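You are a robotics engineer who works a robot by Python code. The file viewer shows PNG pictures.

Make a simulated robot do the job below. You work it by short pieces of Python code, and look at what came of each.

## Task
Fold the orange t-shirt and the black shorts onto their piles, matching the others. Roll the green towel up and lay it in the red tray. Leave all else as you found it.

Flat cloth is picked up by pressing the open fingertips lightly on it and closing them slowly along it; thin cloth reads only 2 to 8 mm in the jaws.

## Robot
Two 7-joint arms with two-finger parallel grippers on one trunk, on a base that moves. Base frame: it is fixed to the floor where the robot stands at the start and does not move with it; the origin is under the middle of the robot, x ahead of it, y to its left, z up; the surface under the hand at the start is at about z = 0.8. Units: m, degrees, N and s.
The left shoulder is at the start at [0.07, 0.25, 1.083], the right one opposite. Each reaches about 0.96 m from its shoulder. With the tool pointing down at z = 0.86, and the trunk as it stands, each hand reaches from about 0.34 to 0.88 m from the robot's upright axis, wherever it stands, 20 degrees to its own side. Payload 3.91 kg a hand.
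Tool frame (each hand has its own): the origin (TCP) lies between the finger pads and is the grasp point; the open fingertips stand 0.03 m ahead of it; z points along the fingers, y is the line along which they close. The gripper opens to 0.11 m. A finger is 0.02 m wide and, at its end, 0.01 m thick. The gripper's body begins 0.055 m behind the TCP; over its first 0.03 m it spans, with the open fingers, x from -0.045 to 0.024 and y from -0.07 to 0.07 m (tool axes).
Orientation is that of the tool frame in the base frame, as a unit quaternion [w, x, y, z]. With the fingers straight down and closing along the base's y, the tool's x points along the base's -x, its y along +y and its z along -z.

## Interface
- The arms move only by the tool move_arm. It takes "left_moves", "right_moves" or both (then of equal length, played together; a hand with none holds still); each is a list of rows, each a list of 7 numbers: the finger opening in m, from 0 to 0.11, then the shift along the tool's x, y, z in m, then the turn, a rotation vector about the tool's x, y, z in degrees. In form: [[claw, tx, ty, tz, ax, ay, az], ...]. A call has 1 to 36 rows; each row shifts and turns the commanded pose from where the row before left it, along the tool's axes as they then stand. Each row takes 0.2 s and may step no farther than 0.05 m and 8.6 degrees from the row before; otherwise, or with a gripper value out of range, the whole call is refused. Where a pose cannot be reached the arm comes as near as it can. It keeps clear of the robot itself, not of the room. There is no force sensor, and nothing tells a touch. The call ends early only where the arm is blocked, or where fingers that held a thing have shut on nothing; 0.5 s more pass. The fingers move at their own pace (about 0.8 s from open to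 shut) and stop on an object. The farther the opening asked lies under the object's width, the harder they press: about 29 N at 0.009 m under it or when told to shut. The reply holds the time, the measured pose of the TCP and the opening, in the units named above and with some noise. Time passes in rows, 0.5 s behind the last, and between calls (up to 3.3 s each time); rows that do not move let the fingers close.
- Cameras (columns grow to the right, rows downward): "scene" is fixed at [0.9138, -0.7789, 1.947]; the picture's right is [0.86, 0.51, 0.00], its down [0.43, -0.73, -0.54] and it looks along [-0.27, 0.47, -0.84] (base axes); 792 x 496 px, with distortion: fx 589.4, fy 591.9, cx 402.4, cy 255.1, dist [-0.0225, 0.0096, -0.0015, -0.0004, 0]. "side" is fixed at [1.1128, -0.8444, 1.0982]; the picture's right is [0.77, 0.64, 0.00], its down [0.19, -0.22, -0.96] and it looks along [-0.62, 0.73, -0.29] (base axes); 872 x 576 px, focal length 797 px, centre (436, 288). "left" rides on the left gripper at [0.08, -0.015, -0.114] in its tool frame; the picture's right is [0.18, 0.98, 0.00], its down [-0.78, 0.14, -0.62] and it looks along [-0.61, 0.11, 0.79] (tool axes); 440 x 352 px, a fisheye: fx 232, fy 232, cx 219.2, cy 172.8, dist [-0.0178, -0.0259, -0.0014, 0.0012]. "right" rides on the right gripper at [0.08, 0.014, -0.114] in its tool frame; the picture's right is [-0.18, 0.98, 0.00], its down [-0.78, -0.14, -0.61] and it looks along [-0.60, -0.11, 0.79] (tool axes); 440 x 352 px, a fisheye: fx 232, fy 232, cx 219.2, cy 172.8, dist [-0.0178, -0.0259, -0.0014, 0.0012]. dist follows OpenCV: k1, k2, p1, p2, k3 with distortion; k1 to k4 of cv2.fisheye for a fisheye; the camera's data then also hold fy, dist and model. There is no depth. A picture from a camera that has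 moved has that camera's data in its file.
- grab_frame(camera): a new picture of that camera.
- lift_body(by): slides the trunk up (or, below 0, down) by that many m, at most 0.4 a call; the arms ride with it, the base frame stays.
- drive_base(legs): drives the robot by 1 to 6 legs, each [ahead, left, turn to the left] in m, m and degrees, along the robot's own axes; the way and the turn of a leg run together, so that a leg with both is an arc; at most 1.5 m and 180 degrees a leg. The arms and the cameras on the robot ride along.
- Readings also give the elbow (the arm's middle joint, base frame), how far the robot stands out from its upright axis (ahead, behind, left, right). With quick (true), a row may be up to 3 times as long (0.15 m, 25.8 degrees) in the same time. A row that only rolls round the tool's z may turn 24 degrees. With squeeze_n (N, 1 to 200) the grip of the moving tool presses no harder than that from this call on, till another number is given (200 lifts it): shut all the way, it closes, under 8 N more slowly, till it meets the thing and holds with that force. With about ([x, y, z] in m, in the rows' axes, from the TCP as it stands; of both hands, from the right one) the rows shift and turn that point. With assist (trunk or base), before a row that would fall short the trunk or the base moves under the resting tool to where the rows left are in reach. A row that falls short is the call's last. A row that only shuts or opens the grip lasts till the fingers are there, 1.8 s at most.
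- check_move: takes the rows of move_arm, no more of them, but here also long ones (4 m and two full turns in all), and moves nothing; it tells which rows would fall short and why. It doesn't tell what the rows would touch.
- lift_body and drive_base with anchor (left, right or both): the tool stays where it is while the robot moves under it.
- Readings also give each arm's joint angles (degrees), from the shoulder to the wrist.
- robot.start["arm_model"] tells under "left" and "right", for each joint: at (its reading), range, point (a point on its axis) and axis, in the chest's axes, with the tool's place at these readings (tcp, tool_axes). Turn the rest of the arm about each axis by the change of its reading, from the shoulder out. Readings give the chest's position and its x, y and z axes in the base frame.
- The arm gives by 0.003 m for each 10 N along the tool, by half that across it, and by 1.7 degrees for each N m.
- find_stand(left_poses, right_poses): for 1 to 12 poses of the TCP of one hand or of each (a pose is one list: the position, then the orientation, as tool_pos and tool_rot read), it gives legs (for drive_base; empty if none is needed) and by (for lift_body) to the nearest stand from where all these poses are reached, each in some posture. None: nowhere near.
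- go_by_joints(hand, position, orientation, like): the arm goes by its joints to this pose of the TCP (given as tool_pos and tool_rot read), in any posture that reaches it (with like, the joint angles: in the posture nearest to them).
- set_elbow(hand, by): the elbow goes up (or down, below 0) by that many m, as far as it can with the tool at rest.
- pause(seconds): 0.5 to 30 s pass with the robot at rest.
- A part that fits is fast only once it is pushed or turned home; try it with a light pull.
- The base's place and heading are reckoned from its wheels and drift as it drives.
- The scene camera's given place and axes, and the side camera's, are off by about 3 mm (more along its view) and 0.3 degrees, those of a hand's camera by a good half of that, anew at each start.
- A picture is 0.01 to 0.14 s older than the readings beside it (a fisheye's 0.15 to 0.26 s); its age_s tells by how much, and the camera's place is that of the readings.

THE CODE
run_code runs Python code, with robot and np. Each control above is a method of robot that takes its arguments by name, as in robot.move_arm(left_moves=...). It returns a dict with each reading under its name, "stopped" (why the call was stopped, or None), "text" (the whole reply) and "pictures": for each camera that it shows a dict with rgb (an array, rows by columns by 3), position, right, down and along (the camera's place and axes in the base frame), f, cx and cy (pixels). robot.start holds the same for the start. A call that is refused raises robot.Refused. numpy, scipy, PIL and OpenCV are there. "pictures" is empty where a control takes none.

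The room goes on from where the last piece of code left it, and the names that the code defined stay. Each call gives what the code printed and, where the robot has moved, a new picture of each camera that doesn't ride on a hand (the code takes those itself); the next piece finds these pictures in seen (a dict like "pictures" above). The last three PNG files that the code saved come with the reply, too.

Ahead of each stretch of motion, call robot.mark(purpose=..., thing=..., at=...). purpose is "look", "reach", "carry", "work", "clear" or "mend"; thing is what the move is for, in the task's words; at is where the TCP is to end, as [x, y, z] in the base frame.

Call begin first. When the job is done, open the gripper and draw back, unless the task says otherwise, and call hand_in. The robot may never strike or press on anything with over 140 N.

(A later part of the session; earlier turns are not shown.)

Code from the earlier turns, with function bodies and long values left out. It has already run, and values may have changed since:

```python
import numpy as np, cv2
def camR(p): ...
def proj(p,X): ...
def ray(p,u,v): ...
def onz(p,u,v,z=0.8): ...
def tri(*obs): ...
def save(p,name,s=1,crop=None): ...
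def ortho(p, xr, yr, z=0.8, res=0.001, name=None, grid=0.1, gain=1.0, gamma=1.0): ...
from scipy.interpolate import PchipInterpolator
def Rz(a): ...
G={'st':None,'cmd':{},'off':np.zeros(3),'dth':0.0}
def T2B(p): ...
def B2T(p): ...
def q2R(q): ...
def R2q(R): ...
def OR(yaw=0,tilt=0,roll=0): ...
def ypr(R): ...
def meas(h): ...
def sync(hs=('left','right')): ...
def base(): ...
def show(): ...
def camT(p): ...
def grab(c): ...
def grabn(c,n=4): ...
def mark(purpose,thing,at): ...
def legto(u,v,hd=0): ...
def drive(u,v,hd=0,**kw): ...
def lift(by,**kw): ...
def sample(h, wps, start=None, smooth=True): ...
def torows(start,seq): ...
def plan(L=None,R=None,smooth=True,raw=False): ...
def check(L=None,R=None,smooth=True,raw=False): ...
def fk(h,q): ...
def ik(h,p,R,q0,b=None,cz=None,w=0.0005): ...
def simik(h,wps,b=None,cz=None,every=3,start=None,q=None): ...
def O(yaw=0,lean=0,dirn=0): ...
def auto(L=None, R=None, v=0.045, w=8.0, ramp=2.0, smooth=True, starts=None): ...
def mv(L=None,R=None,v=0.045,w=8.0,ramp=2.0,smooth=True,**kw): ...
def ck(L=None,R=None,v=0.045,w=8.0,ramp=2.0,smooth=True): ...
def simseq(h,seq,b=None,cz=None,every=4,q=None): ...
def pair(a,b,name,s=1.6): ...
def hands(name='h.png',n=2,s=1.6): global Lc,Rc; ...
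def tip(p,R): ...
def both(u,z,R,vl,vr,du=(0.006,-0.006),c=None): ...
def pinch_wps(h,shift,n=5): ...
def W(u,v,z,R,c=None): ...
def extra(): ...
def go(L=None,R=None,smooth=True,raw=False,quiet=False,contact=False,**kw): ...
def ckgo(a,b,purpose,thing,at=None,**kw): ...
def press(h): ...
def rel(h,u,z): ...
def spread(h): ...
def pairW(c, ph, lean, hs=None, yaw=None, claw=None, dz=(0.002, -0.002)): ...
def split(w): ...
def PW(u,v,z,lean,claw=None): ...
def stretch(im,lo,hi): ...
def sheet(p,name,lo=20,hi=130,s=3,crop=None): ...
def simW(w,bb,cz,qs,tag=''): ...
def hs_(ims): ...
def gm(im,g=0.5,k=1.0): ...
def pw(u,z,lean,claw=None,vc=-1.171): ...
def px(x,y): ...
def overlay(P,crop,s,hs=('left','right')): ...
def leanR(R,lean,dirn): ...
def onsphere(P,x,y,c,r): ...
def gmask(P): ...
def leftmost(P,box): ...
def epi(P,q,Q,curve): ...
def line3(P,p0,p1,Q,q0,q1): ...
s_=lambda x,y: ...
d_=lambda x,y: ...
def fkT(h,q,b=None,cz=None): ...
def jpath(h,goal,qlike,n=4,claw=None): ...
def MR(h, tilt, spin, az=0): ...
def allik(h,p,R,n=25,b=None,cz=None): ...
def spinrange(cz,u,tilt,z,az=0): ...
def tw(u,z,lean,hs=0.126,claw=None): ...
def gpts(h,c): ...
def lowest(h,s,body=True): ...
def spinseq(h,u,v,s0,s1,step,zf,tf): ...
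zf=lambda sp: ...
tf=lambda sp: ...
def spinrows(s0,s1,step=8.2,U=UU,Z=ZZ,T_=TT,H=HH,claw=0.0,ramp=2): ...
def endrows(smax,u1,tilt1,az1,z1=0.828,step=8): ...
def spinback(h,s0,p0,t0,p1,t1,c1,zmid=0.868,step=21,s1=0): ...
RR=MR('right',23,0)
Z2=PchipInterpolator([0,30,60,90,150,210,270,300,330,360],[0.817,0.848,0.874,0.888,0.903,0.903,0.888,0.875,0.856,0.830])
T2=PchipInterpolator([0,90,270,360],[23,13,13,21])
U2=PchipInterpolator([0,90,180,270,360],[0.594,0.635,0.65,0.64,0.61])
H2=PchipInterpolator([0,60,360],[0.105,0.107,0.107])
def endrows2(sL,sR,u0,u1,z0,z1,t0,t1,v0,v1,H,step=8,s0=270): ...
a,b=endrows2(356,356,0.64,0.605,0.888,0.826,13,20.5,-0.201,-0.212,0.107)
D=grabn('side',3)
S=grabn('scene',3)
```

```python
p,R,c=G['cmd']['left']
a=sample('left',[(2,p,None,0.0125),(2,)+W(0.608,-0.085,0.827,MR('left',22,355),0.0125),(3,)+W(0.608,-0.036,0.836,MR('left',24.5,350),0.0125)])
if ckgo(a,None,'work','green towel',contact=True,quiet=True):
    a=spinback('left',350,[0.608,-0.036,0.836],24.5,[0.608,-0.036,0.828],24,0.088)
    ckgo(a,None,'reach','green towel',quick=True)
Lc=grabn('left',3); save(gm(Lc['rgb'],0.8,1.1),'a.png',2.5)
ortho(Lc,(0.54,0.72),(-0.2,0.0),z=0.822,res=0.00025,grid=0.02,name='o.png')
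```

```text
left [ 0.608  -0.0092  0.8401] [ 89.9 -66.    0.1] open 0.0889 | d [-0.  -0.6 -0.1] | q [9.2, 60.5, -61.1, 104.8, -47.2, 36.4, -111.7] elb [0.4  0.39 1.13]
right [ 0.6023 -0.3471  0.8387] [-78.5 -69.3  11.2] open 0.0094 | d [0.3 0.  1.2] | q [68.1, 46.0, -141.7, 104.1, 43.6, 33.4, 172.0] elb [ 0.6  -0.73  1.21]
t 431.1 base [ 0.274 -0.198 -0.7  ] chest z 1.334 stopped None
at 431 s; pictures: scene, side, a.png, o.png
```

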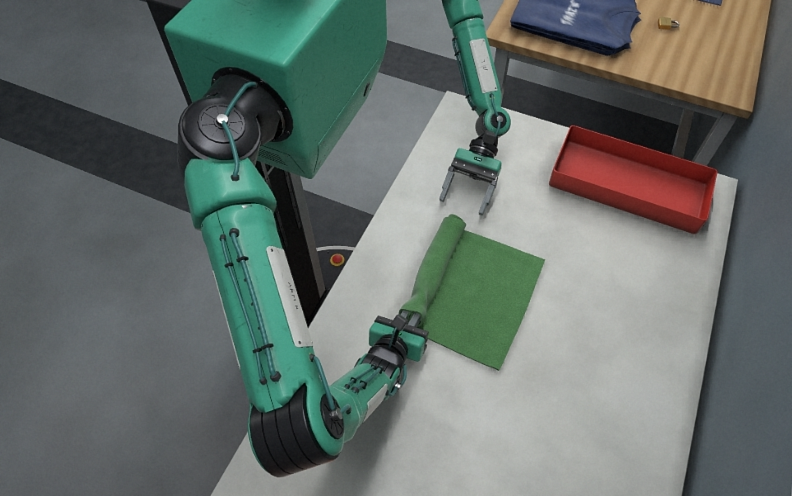

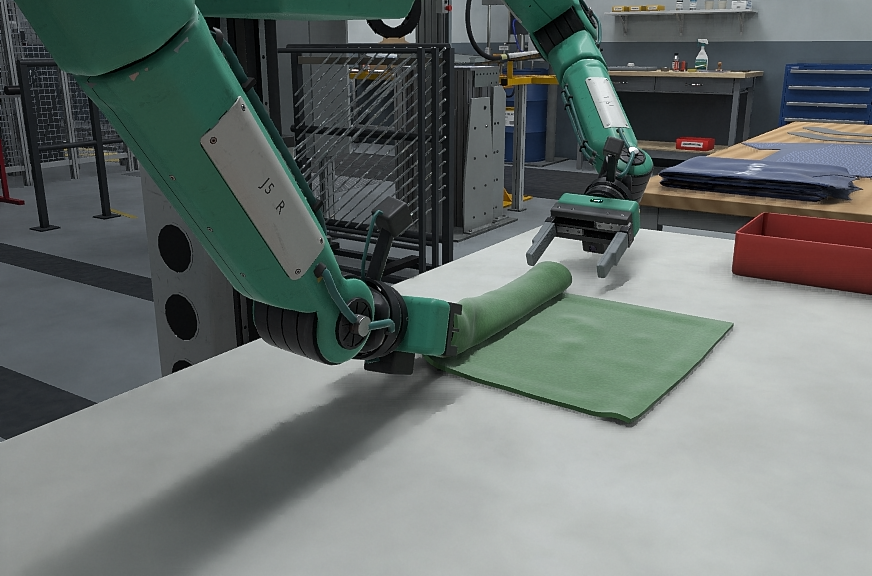

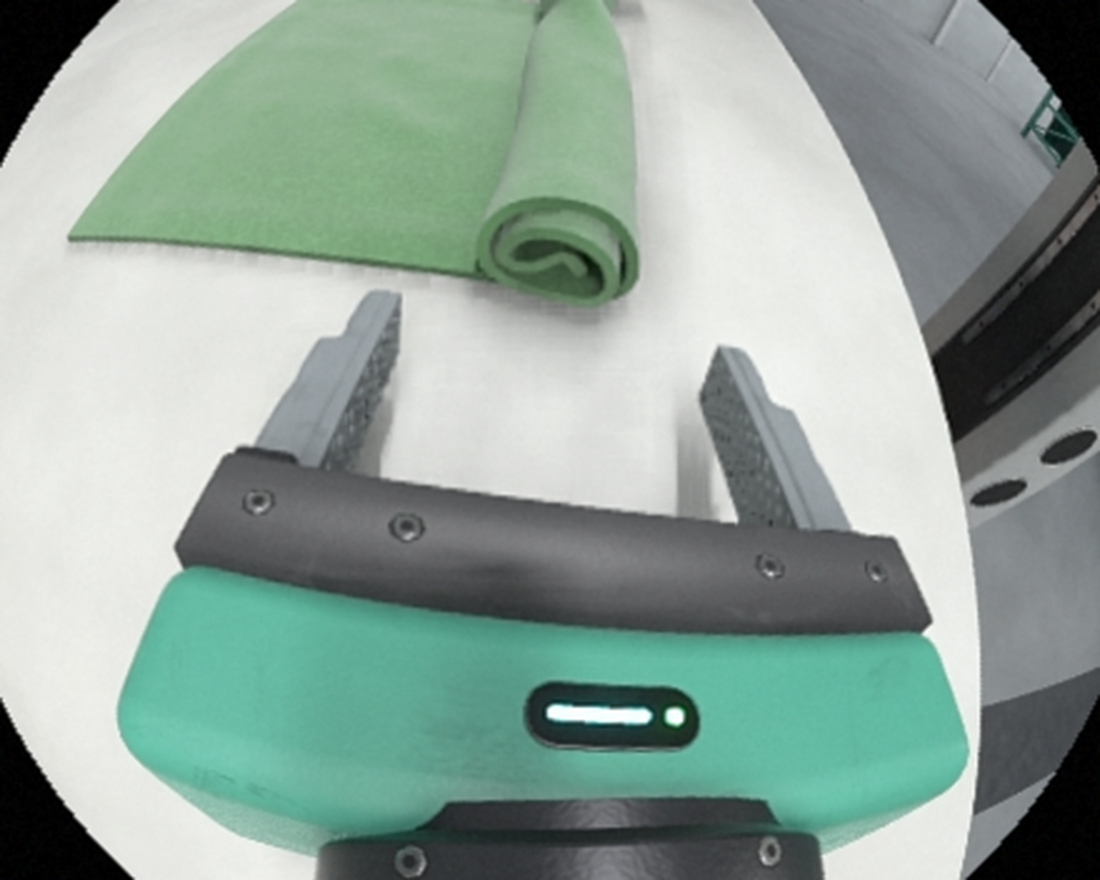

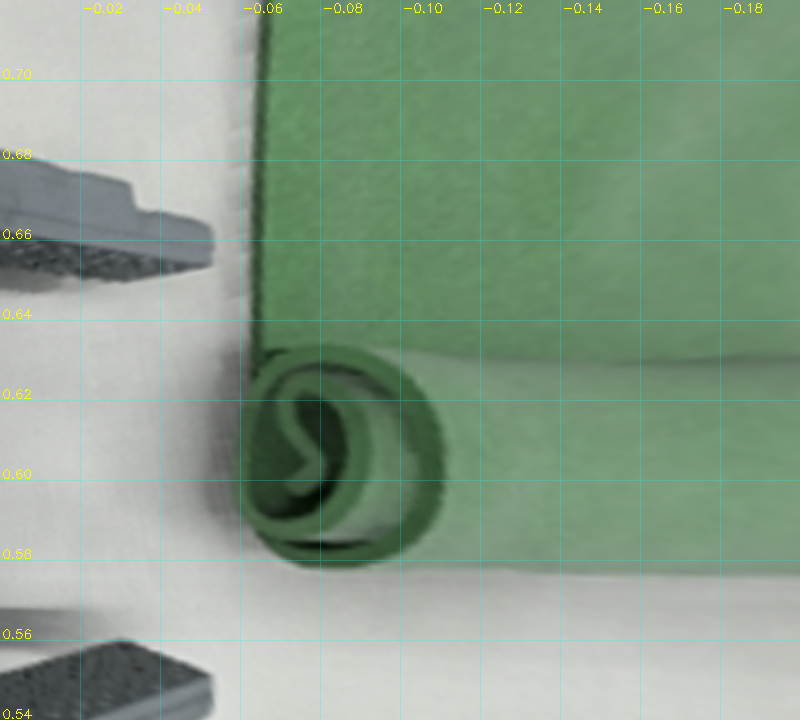

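```python
RL=MR('left',23,-17)
a=sample('left',[(3,)+W(0.606,-0.075,0.828,RL,0.072),(2,)+W(0.605,-0.119,0.826,RL,0.072)])
a+=sample('left',[(1,None,None,0.058),(4,)+W(0.603,-0.119,0.826,RL,0.018),(1,None,None,0.0),(1,None,None,0.0)],start=a[-1],smooth=False)
print(np.round([lowest('left',s) for s in a],3))
ok=ckgo(a,None,'reach','green towel',contact=True)
hands(n=2)
D=grabn('side',3); save(gm(D['rgb'][200:440,400:780],0.7,1.3),'b.png',3.5)
```

```text
[0.815 0.809 0.803 0.802 0.801 0.801 0.801 0.801 0.801 0.801 0.801 0.801]
left [ 0.6026 -0.0927  0.8378] [ 52.2 -61.9 -33.9] open 0.0131 | d [-0.4 -1.3  0.1] | q [12.2, 52.3, -65.7, 106.6, -58.9, 29.7, -117.1] elb [0.42 0.35 1.08]
right [ 0.6021 -0.3472  0.8386] [-78.5 -69.3  11.2] open 0.0094 | d [ 0.1 -0.1  1.1] | q [68.0, 45.9, -141.7, 103.9, 43.6, 33.4, 172.0] elb [ 0.6  -0.73  1.21]
t 435.3 base [ 0.274 -0.198 -0.7  ] chest z 1.3347 stopped None
at 435 s; pictures: scene, side, h.png, b.png
```

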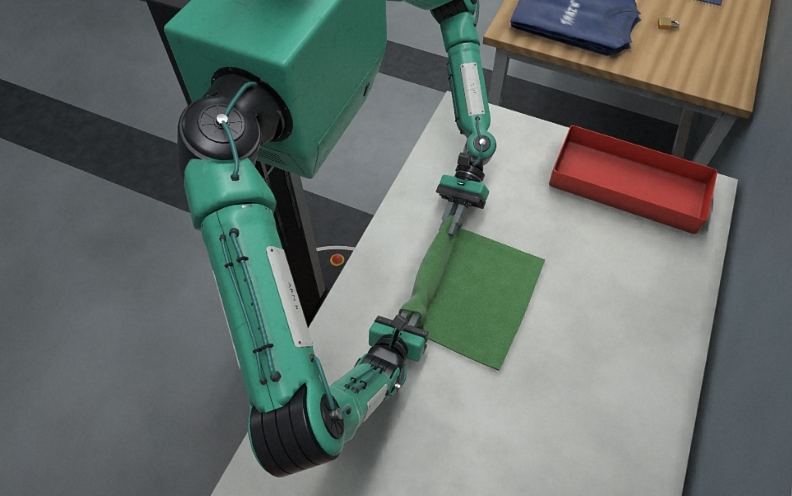

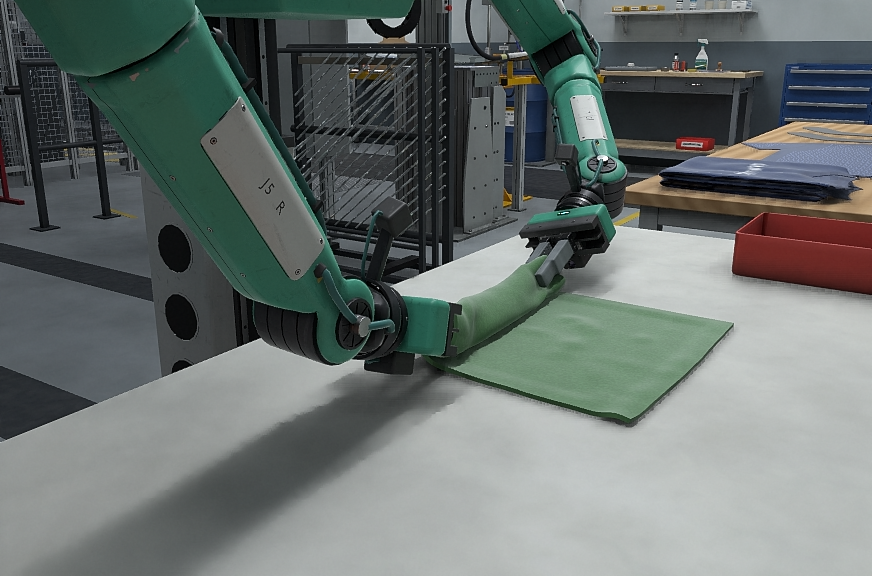

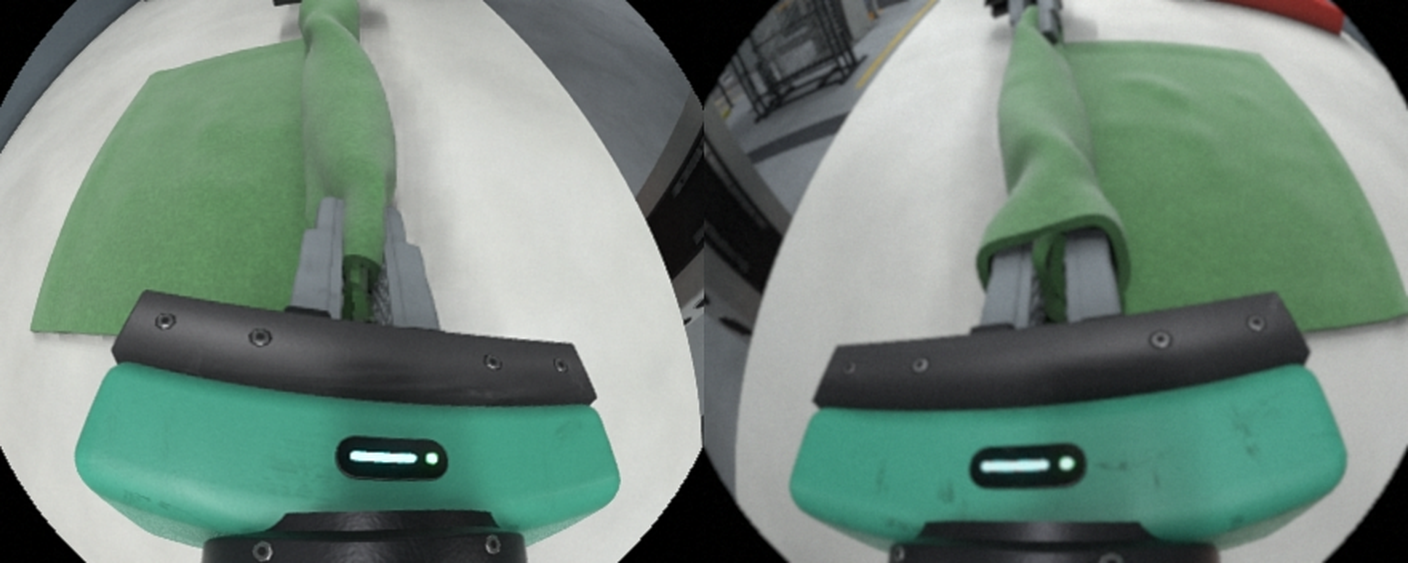

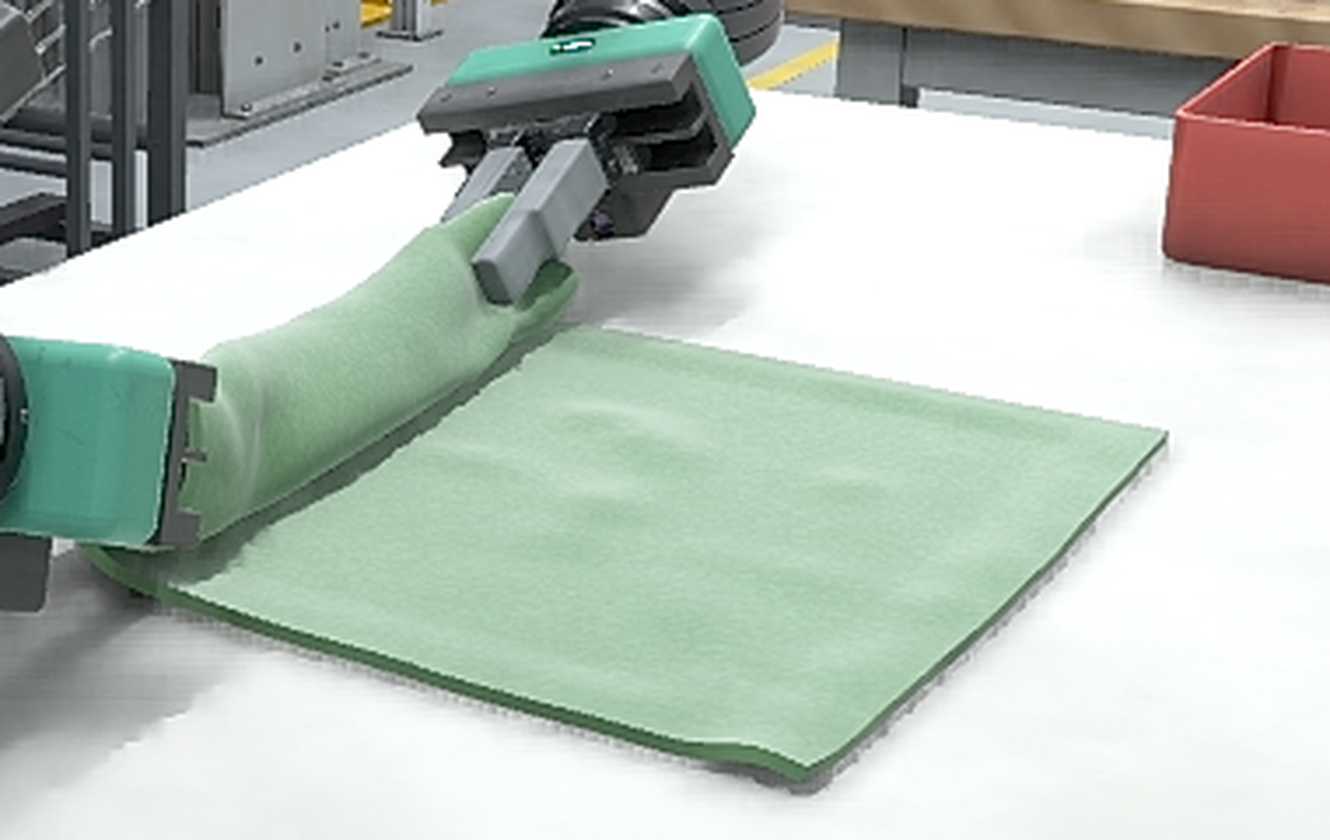

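```python
p,R,c=G['cmd']['right']
b=sample('right',[(2,p,None,0.014),(2,)+W(0.602,-0.339,0.829,MR('right',22,354),0.014),(3,)+W(0.602,-0.398,0.839,MR('right',25,346),0.014)])
if ckgo(None,b,'work','green towel',contact=True,quiet=True):
    b=spinback('right',346,[0.602,-0.398,0.839],25,[0.600,-0.396,0.836],25,0.078,zmid=0.872,s1=-12)
    print(np.round([lowest('right',s) for s in b],3))
    ckgo(None,b,'reach','green towel',quick=True)
Rc=grabn('right',3); save(gm(Rc['rgb'],0.8,1.1),'a.png',2.5)
ortho(Rc,(0.54,0.72),(-0.44,-0.24),z=0.822,res=0.00025,grid=0.02,name='o.png')
```

```text
[0.823 0.831 0.838 0.841 0.849 0.847 0.852 0.846 0.84  0.835 0.837 0.85
 0.847 0.848 0.84  0.839 0.844 0.845 0.831 0.819]
left [ 0.6029 -0.0922  0.8373] [ 52.2 -61.9 -33.9] open 0.0131 | d [-0.1 -0.8 -0.4] | q [12.2, 52.2, -65.6, 106.4, -58.8, 29.9, -117.2] elb [0.42 0.35 1.08]
right [ 0.6003 -0.4235  0.8491] [-63.4 -62.5  24.2] open 0.078 | d [ 0.3 -0.3  0.4] | q [10.5, 63.9, -61.8, 105.0, -44.6, 38.7, -125.8] elb [ 0.38 -0.8   1.15]
t 442.0 base [ 0.274 -0.198 -0.7  ] chest z 1.3346 stopped None
at 442 s; pictures: scene, side, a.png, o.png
```

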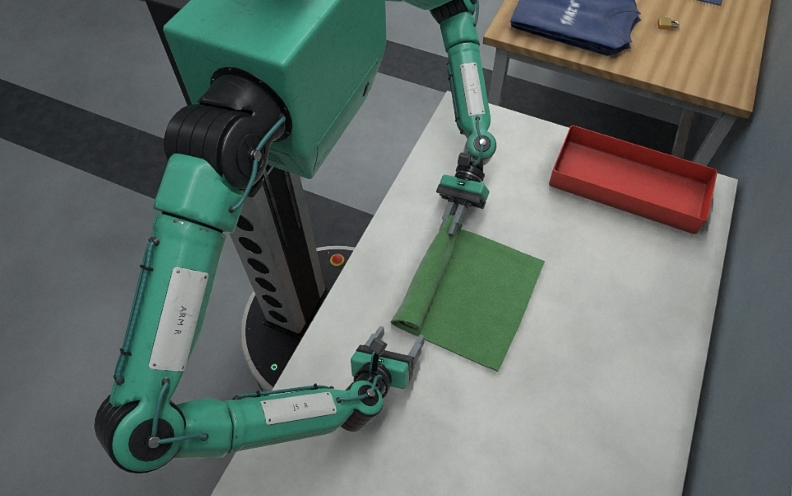

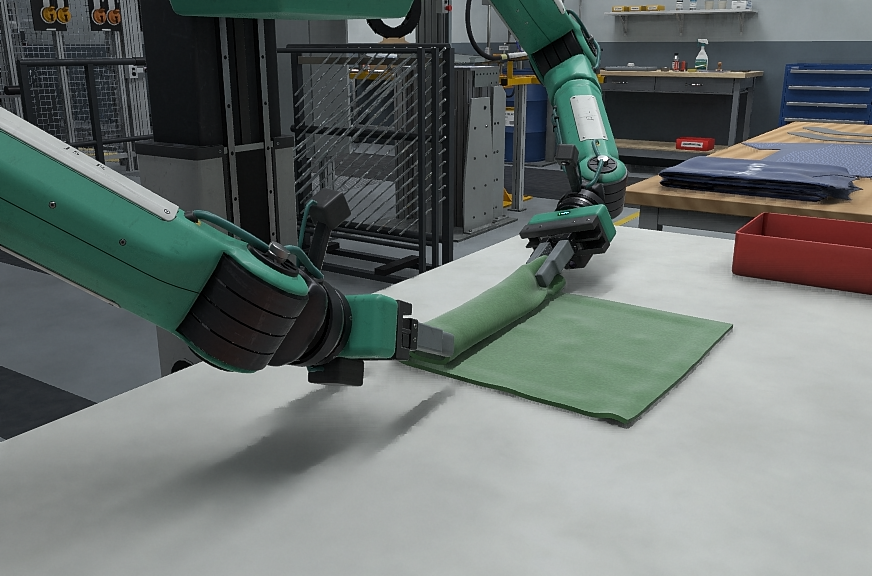

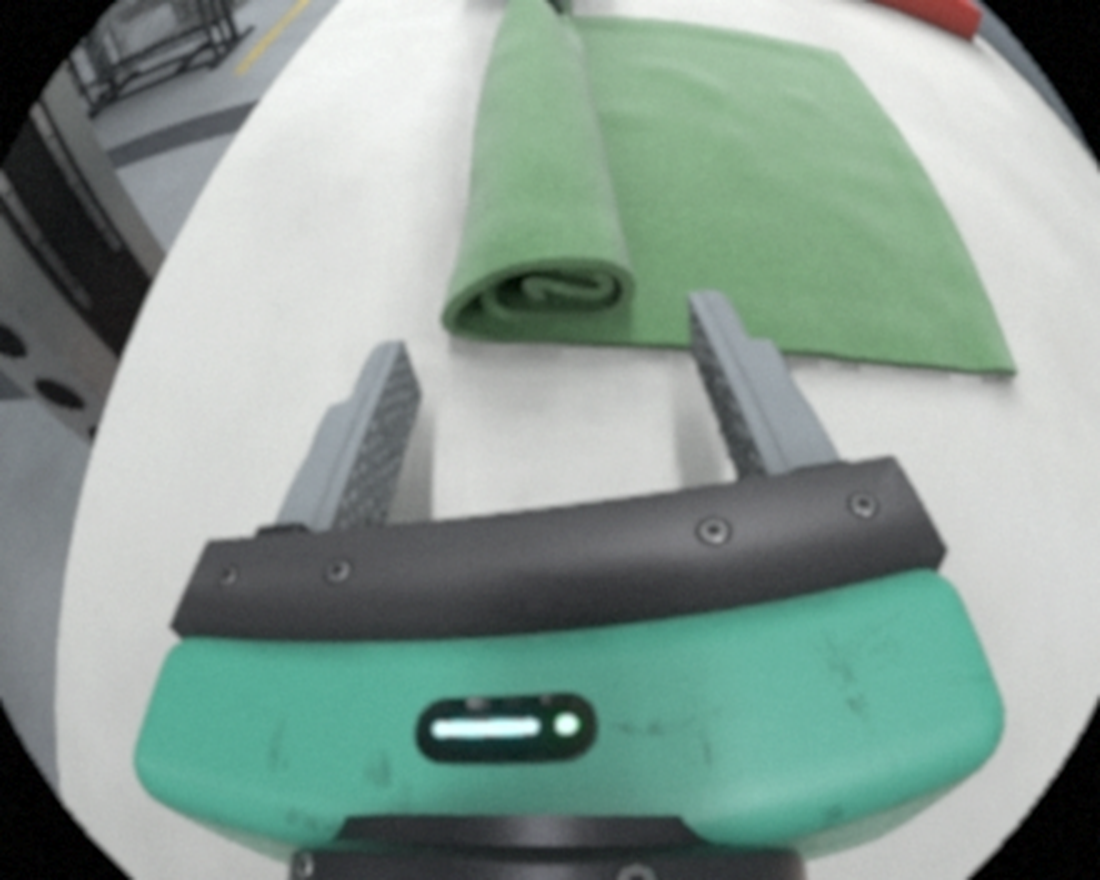

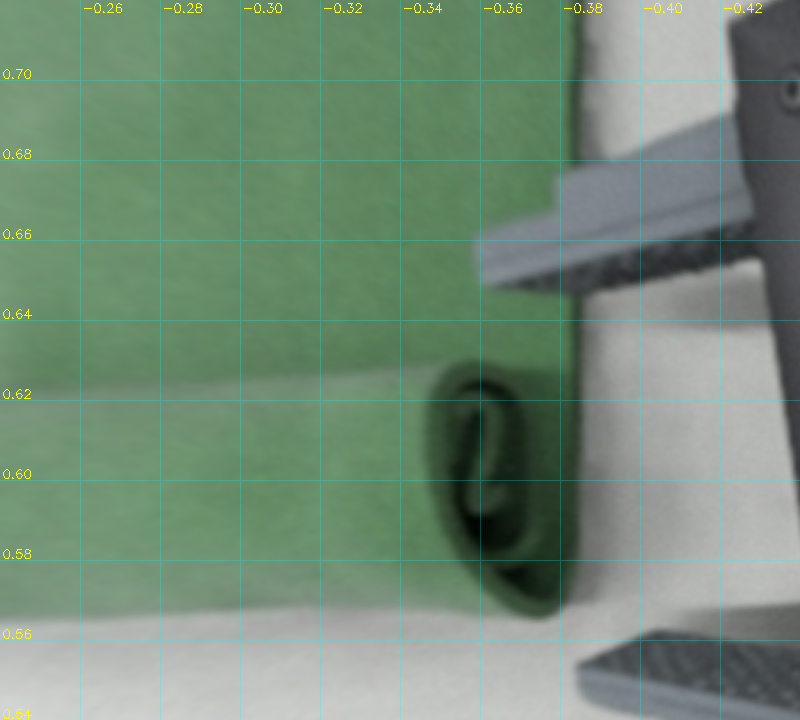

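```python
RR=MR('right',23,-16)
b=sample('right',[(3,)+W(0.598,-0.365,0.830,RR,0.078),(2,)+W(0.597,-0.326,0.827,RR,0.078)])
b+=sample('right',[(1,None,None,0.064),(4,)+W(0.594,-0.326,0.827,RR,0.018),(1,None,None,0.0),(1,None,None,0.0)],start=b[-1],smooth=False)
ok=ckgo(None,b,'reach','green towel',contact=True)
hands(n=2)
```

```text
left [ 0.6027 -0.0922  0.8372] [ 52.2 -61.9 -33.9] open 0.0131 | d [-0.3 -0.8 -0.5] | q [12.2, 52.2, -65.6, 106.4, -58.8, 29.9, -117.2] elb [0.42 0.35 1.08]
right [ 0.594  -0.3538  0.8396] [-53.9 -62.5  33.2] open 0.0134 | d [-0.  -0.2  0.9] | q [12.6, 56.9, -66.3, 105.9, -49.8, 33.0, -125.2] elb [ 0.4  -0.77  1.11]
t 446.5 base [ 0.274 -0.198 -0.7  ] chest z 1.3347 stopped None
at 446 s; pictures: scene, side, h.png
```

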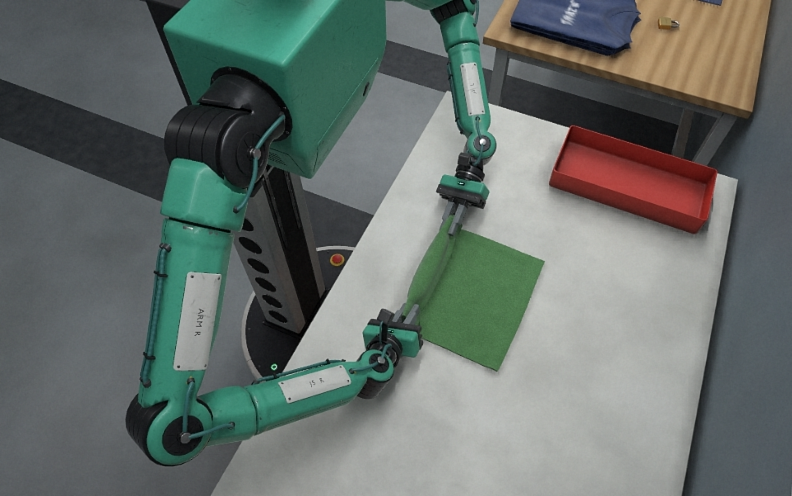

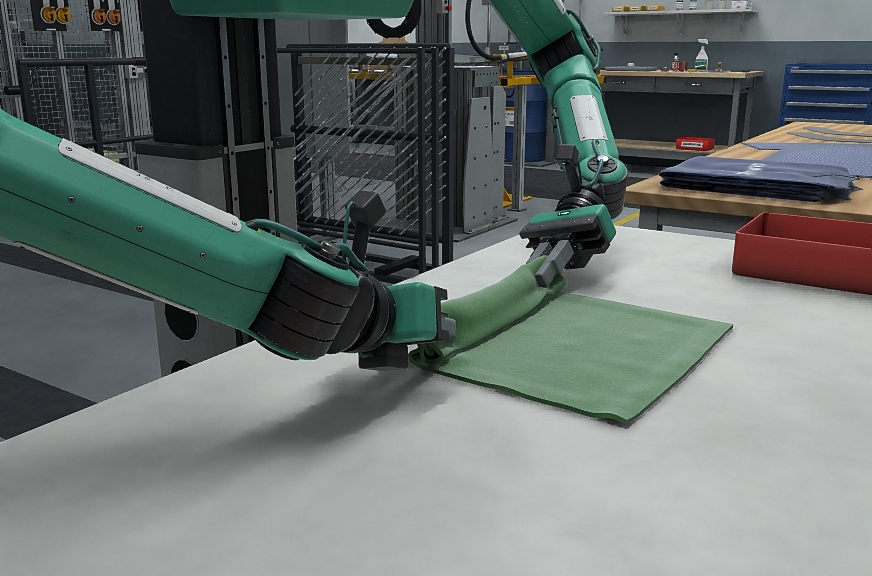

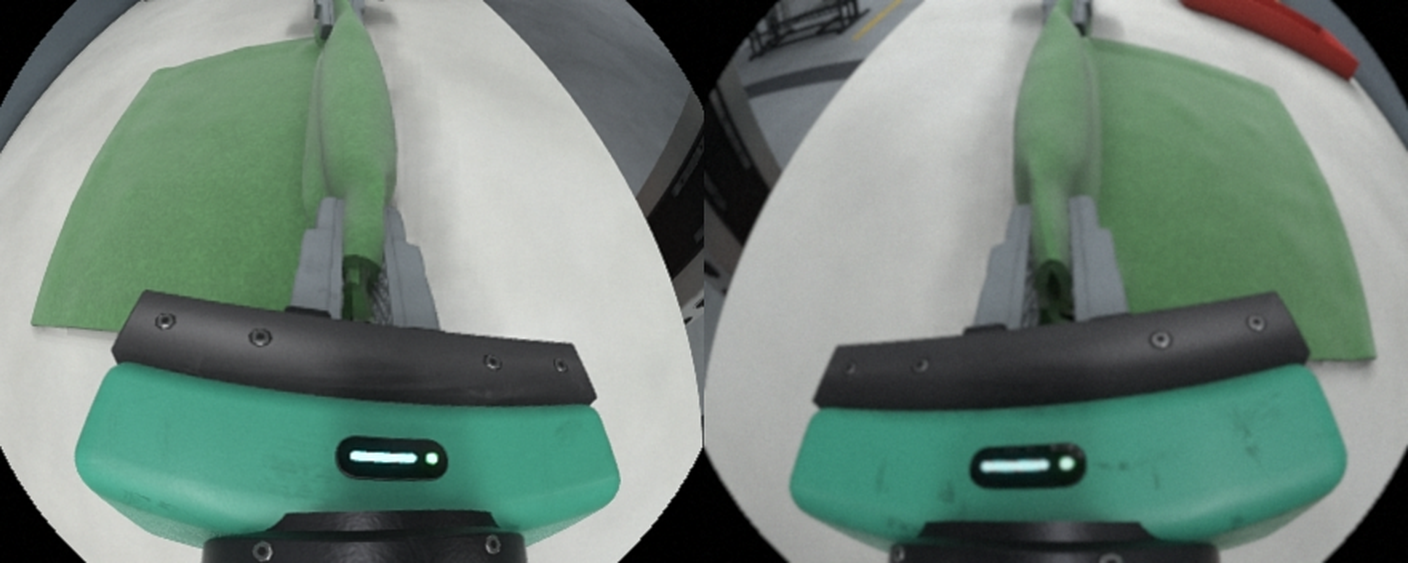

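```python
VM=-0.2225
Z3=PchipInterpolator([-16.5,15,45,90,150,210,270,300],[0.827,0.842,0.862,0.884,0.898,0.898,0.884,0.872])
T3=PchipInterpolator([-16.5,90,270,360],[23,14,14,21])
U3=PchipInterpolator([-16.5,90,180,270,360],[0.599,0.64,0.655,0.645,0.60])
H3=PchipInterpolator([-16.5,60,360],[0.1035,0.105,0.105])
a,b=spinrows(-16.5,270,step=8.1,U=U3,Z=Z3,T_=T3,H=H3)
print(np.round([lowest('left',s) for s in a],3))
ckgo(a,b,'work','green towel',contact=True)
hands(n=2)
D=grabn('side',3); save(gm(D['rgb'][160:440,400:780],0.7,1.3),'b.png',3.5)
S=grabn('scene',3); ortho(S,(0.5,0.9),(-0.45,0.05),z=0.804,res=0.0006,name='o.png',grid=0.05)
```

```text
[0.805 0.814 0.819 0.814 0.809 0.807 0.806 0.806 0.808 0.811 0.815 0.821
 0.828 0.836 0.836 0.837 0.84  0.836 0.83  0.825 0.821 0.818 0.818 0.82
 0.824 0.824 0.826 0.829 0.835 0.841 0.849 0.845 0.841 0.838 0.836 0.835
 0.836]
left [ 0.6479 -0.0895  0.8898] [ -0.   0. -76.] open 0.0107 | d [-0.1 -1.1 -0.5] | q [62.7, 50.7, -124.8, 105.6, 27.1, 31.0, 104.4] elb [0.58 0.35 1.2 ]
right [ 0.6419 -0.3563  0.8934] [-0.3  0.3 76.2] open 0.0119 | d [-0.1  0.3  1.1] | q [65.9, 54.0, -128.6, 104.9, 22.9, 36.1, 107.1] elb [ 0.56 -0.77  1.22]
t 454.9 base [ 0.274 -0.198 -0.7  ] chest z 1.3345 stopped None
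at 455 s; pictures: scene, side, h.png, b.png, o.png
```

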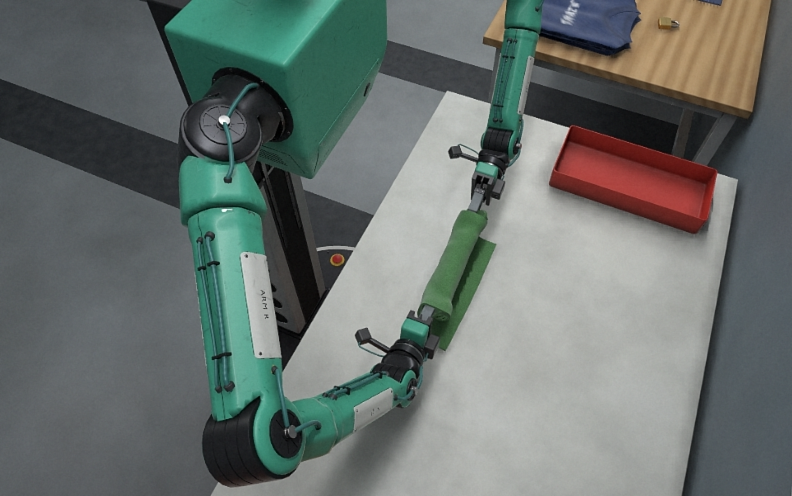

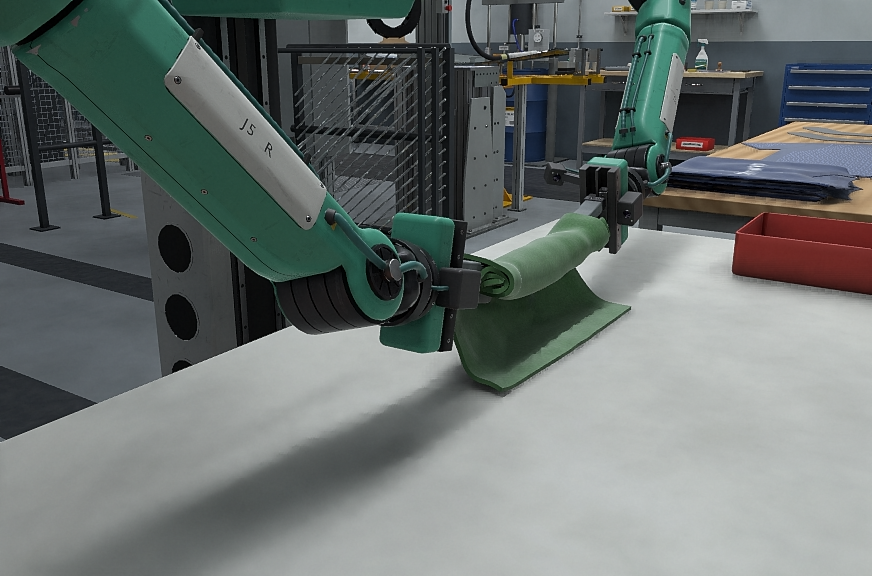

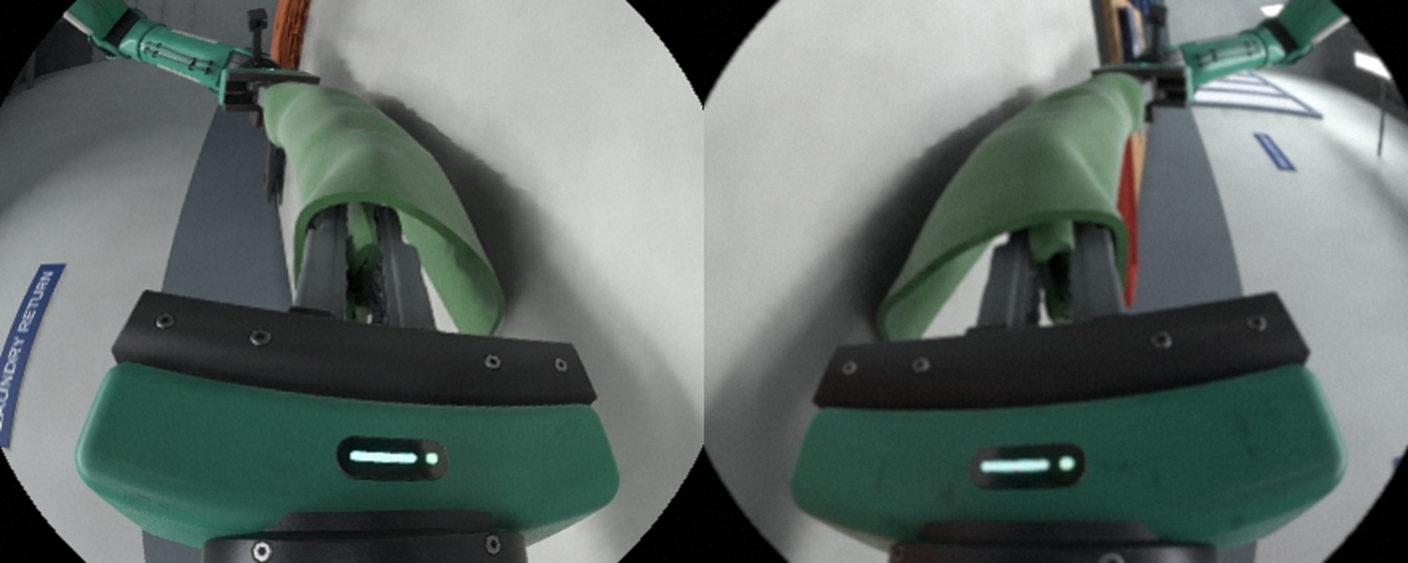

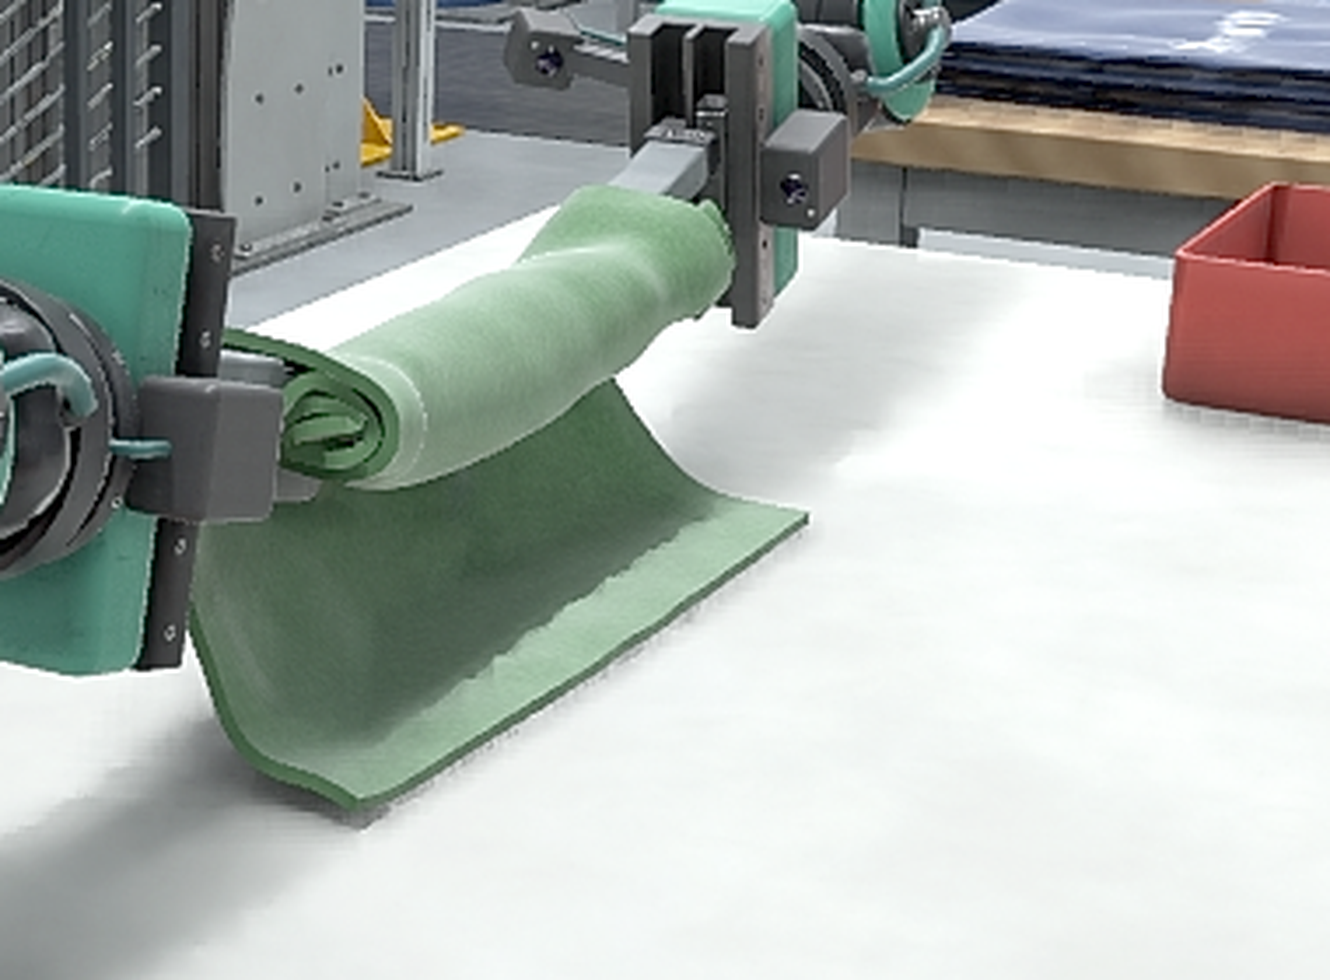

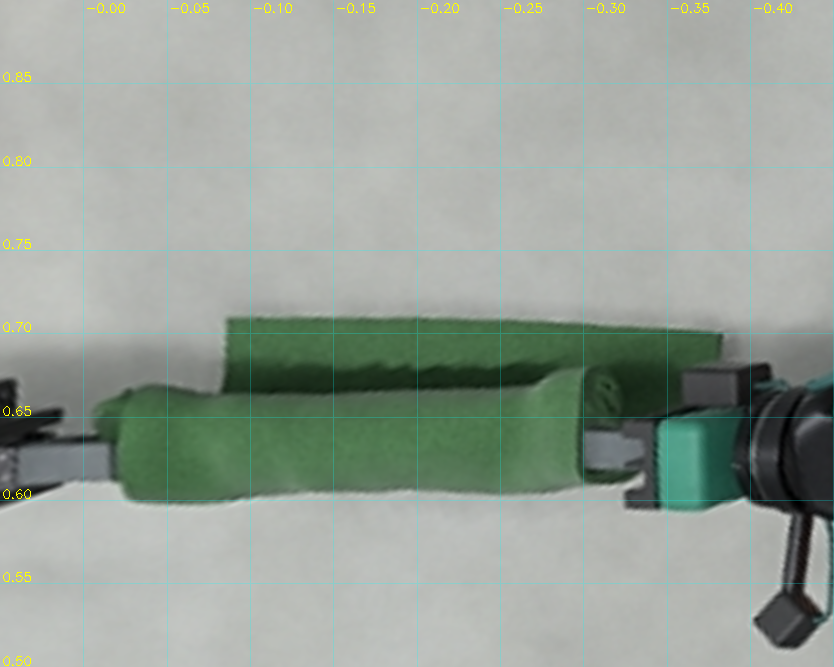

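```python
def endrows3(s1,u1,z1,t1,az1,v1,step=8,s0=270,u0=0.645,z0=0.884,t0=14,v0=-0.2225,H=0.105):
    n=int(np.ceil((s1-s0)/step))+2
    i=np.arange(n)+0.5; sp=np.minimum(1,np.minimum(i,n-i)/2+0.2); f=np.cumsum(sp)/sp.sum(); A=[];B=[]
    for t in f:
        tl=t0+(t1-t0)*t**1.5; u=u0+(u1-u0)*t; z=z0+(z1-z0)*t**1.4; v=v0+(v1-v0)*t; s=s0+(s1-s0)*t; az=az1*t*t
        A.append(W(u+0.003,v+H,z-0.001,MR('left',tl,s,az),0.0)); B.append(W(u-0.003,v-H,z+0.001,MR('right',tl,s,az),0.0))
    return A,B
for args in ((380,0.56,0.836,26,3,-0.222),(390,0.56,0.836,28,6,-0.222),(400,0.55,0.836,29,8,-0.222),(410,0.54,0.838,30,9,-0.222)):
    a,b=endrows3(*args); print(args,'low',round(min(lowest('left',s) for s in a),3)); r=check(a,b,raw=True)
```

```text
(380, 0.56, 0.836, 26, 3, -0.222) low 0.813
left rows 16 max step 0.007 turn 7.7
right rows 16 max step 0.007 turn 7.7
right hand would fall short: row 16 (row 16: joint 3, 7 at its end (1 is at the shoulder); short by 0.003 m and 4.0 degrees; another posture of the arm reaches the last pose; with assist the robot looks for a place from which the rows are in reach)
(390, 0.56, 0.836, 28, 6, -0.222) low 0.81
left rows 17 max step 0.007 turn 8.0
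right rows 17 max step 0.007 turn 8.0
right hand would fall short: row 16 (row 16: joint 3, 7 at its end (1 is at the shoulder); short by 0.003 m and 4.0 degrees; another posture of the arm reaches the last pose; with assist the robot looks for a place from which the rows are in reach)
(400, 0.55, 0.836, 29, 8, -0.222) low 0.807
left rows 19 max step 0.006 turn 7.8
right rows 19 max step 0.006 turn 7.8
right hand would fall short: row 17 (row 17: joint 3, 7 at its end (1 is at the shoulder); short by 0.003 m and 4.0 degrees; another posture of the arm reaches the last pose; with assist the robot looks for a place from which the rows are in reach)
(410, 0.54, 0.838, 30, 9, -0.222) low 0.808
left rows 20 max step 0.007 turn 8.0
right rows 20 max step 0.007 turn 8.0
right hand would fall short: row 17, 19 (row 17: joint 3, 7 at its end (1 is at the shoulder); short by 0.006 m and 8.0 degrees; another posture of the arm reaches the last pose; with assist the robot looks for a place from which the rows are in reach)
at 455 s; pictures: scene, side
```

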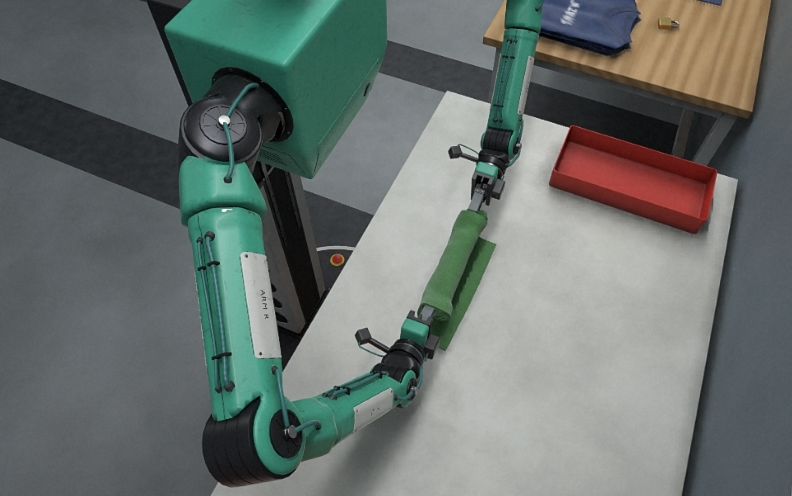

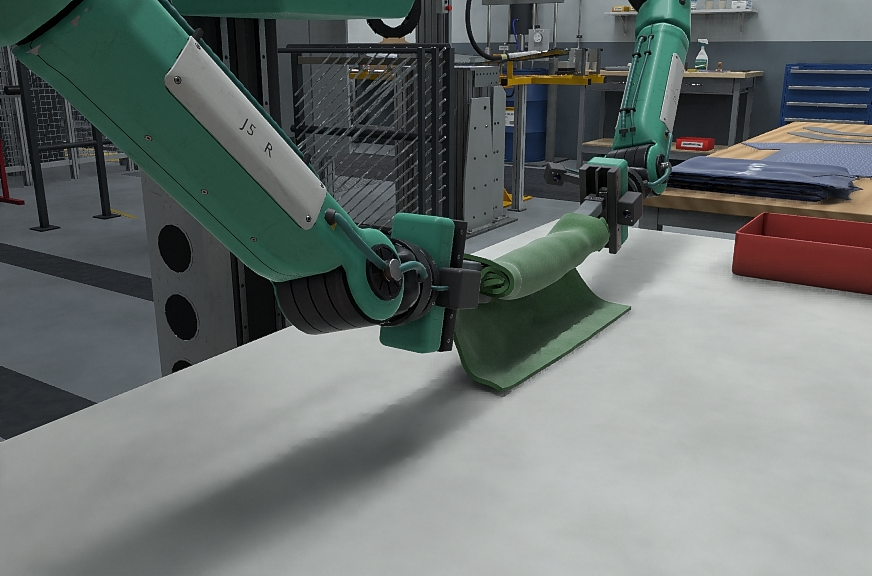

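```python
for args in ((392,0.56,0.837,28,7,-0.195),(385,0.565,0.836,27,6,-0.195),(378,0.565,0.836,26,5,-0.195)):
    a,b=endrows3(*args); r=check(a,b,raw=True)
    if 'every row is in reach' in r['text']: break
print(args,round(min(lowest('left',s) for s in a),3))
ckgo(a,b,'work','green towel',contact=True)
hands(n=2)
D=grabn('side',3); save(gm(D['rgb'][200:420,360:680],0.7,1.3),'b.png',4)
S=grabn('scene',3); ortho(S,(0.45,0.8),(-0.45,0.05),z=0.81,res=0.0005,name='o.png',grid=0.05)
```

```text
left rows 18 max step 0.006 turn 7.7
right rows 18 max step 0.007 turn 7.7
every row is in reach
(392, 0.56, 0.837, 28, 7, -0.195) 0.809
left [ 0.5604 -0.0668  0.8508] [150.5 -48.3  45.9] open 0.0102 | d [ 0.6 -3.1  0.7] | q [67.4, 48.9, -144.2, 116.2, 78.6, 25.2, 173.2] elb [0.6  0.34 1.22]
right [ 0.5543 -0.3242  0.8534] [-150.3  -49.2  -45.3] open 0.0109 | d [0.5 2.1 1.3] | q [62.6, 50.7, -136.8, 116.7, 76.1, 19.7, 172.5] elb [ 0.56 -0.75  1.2 ]
t 458.9 base [ 0.274 -0.198 -0.7  ] chest z 1.3353 stopped None
at 459 s; pictures: scene, side, h.png, b.png, o.png
```

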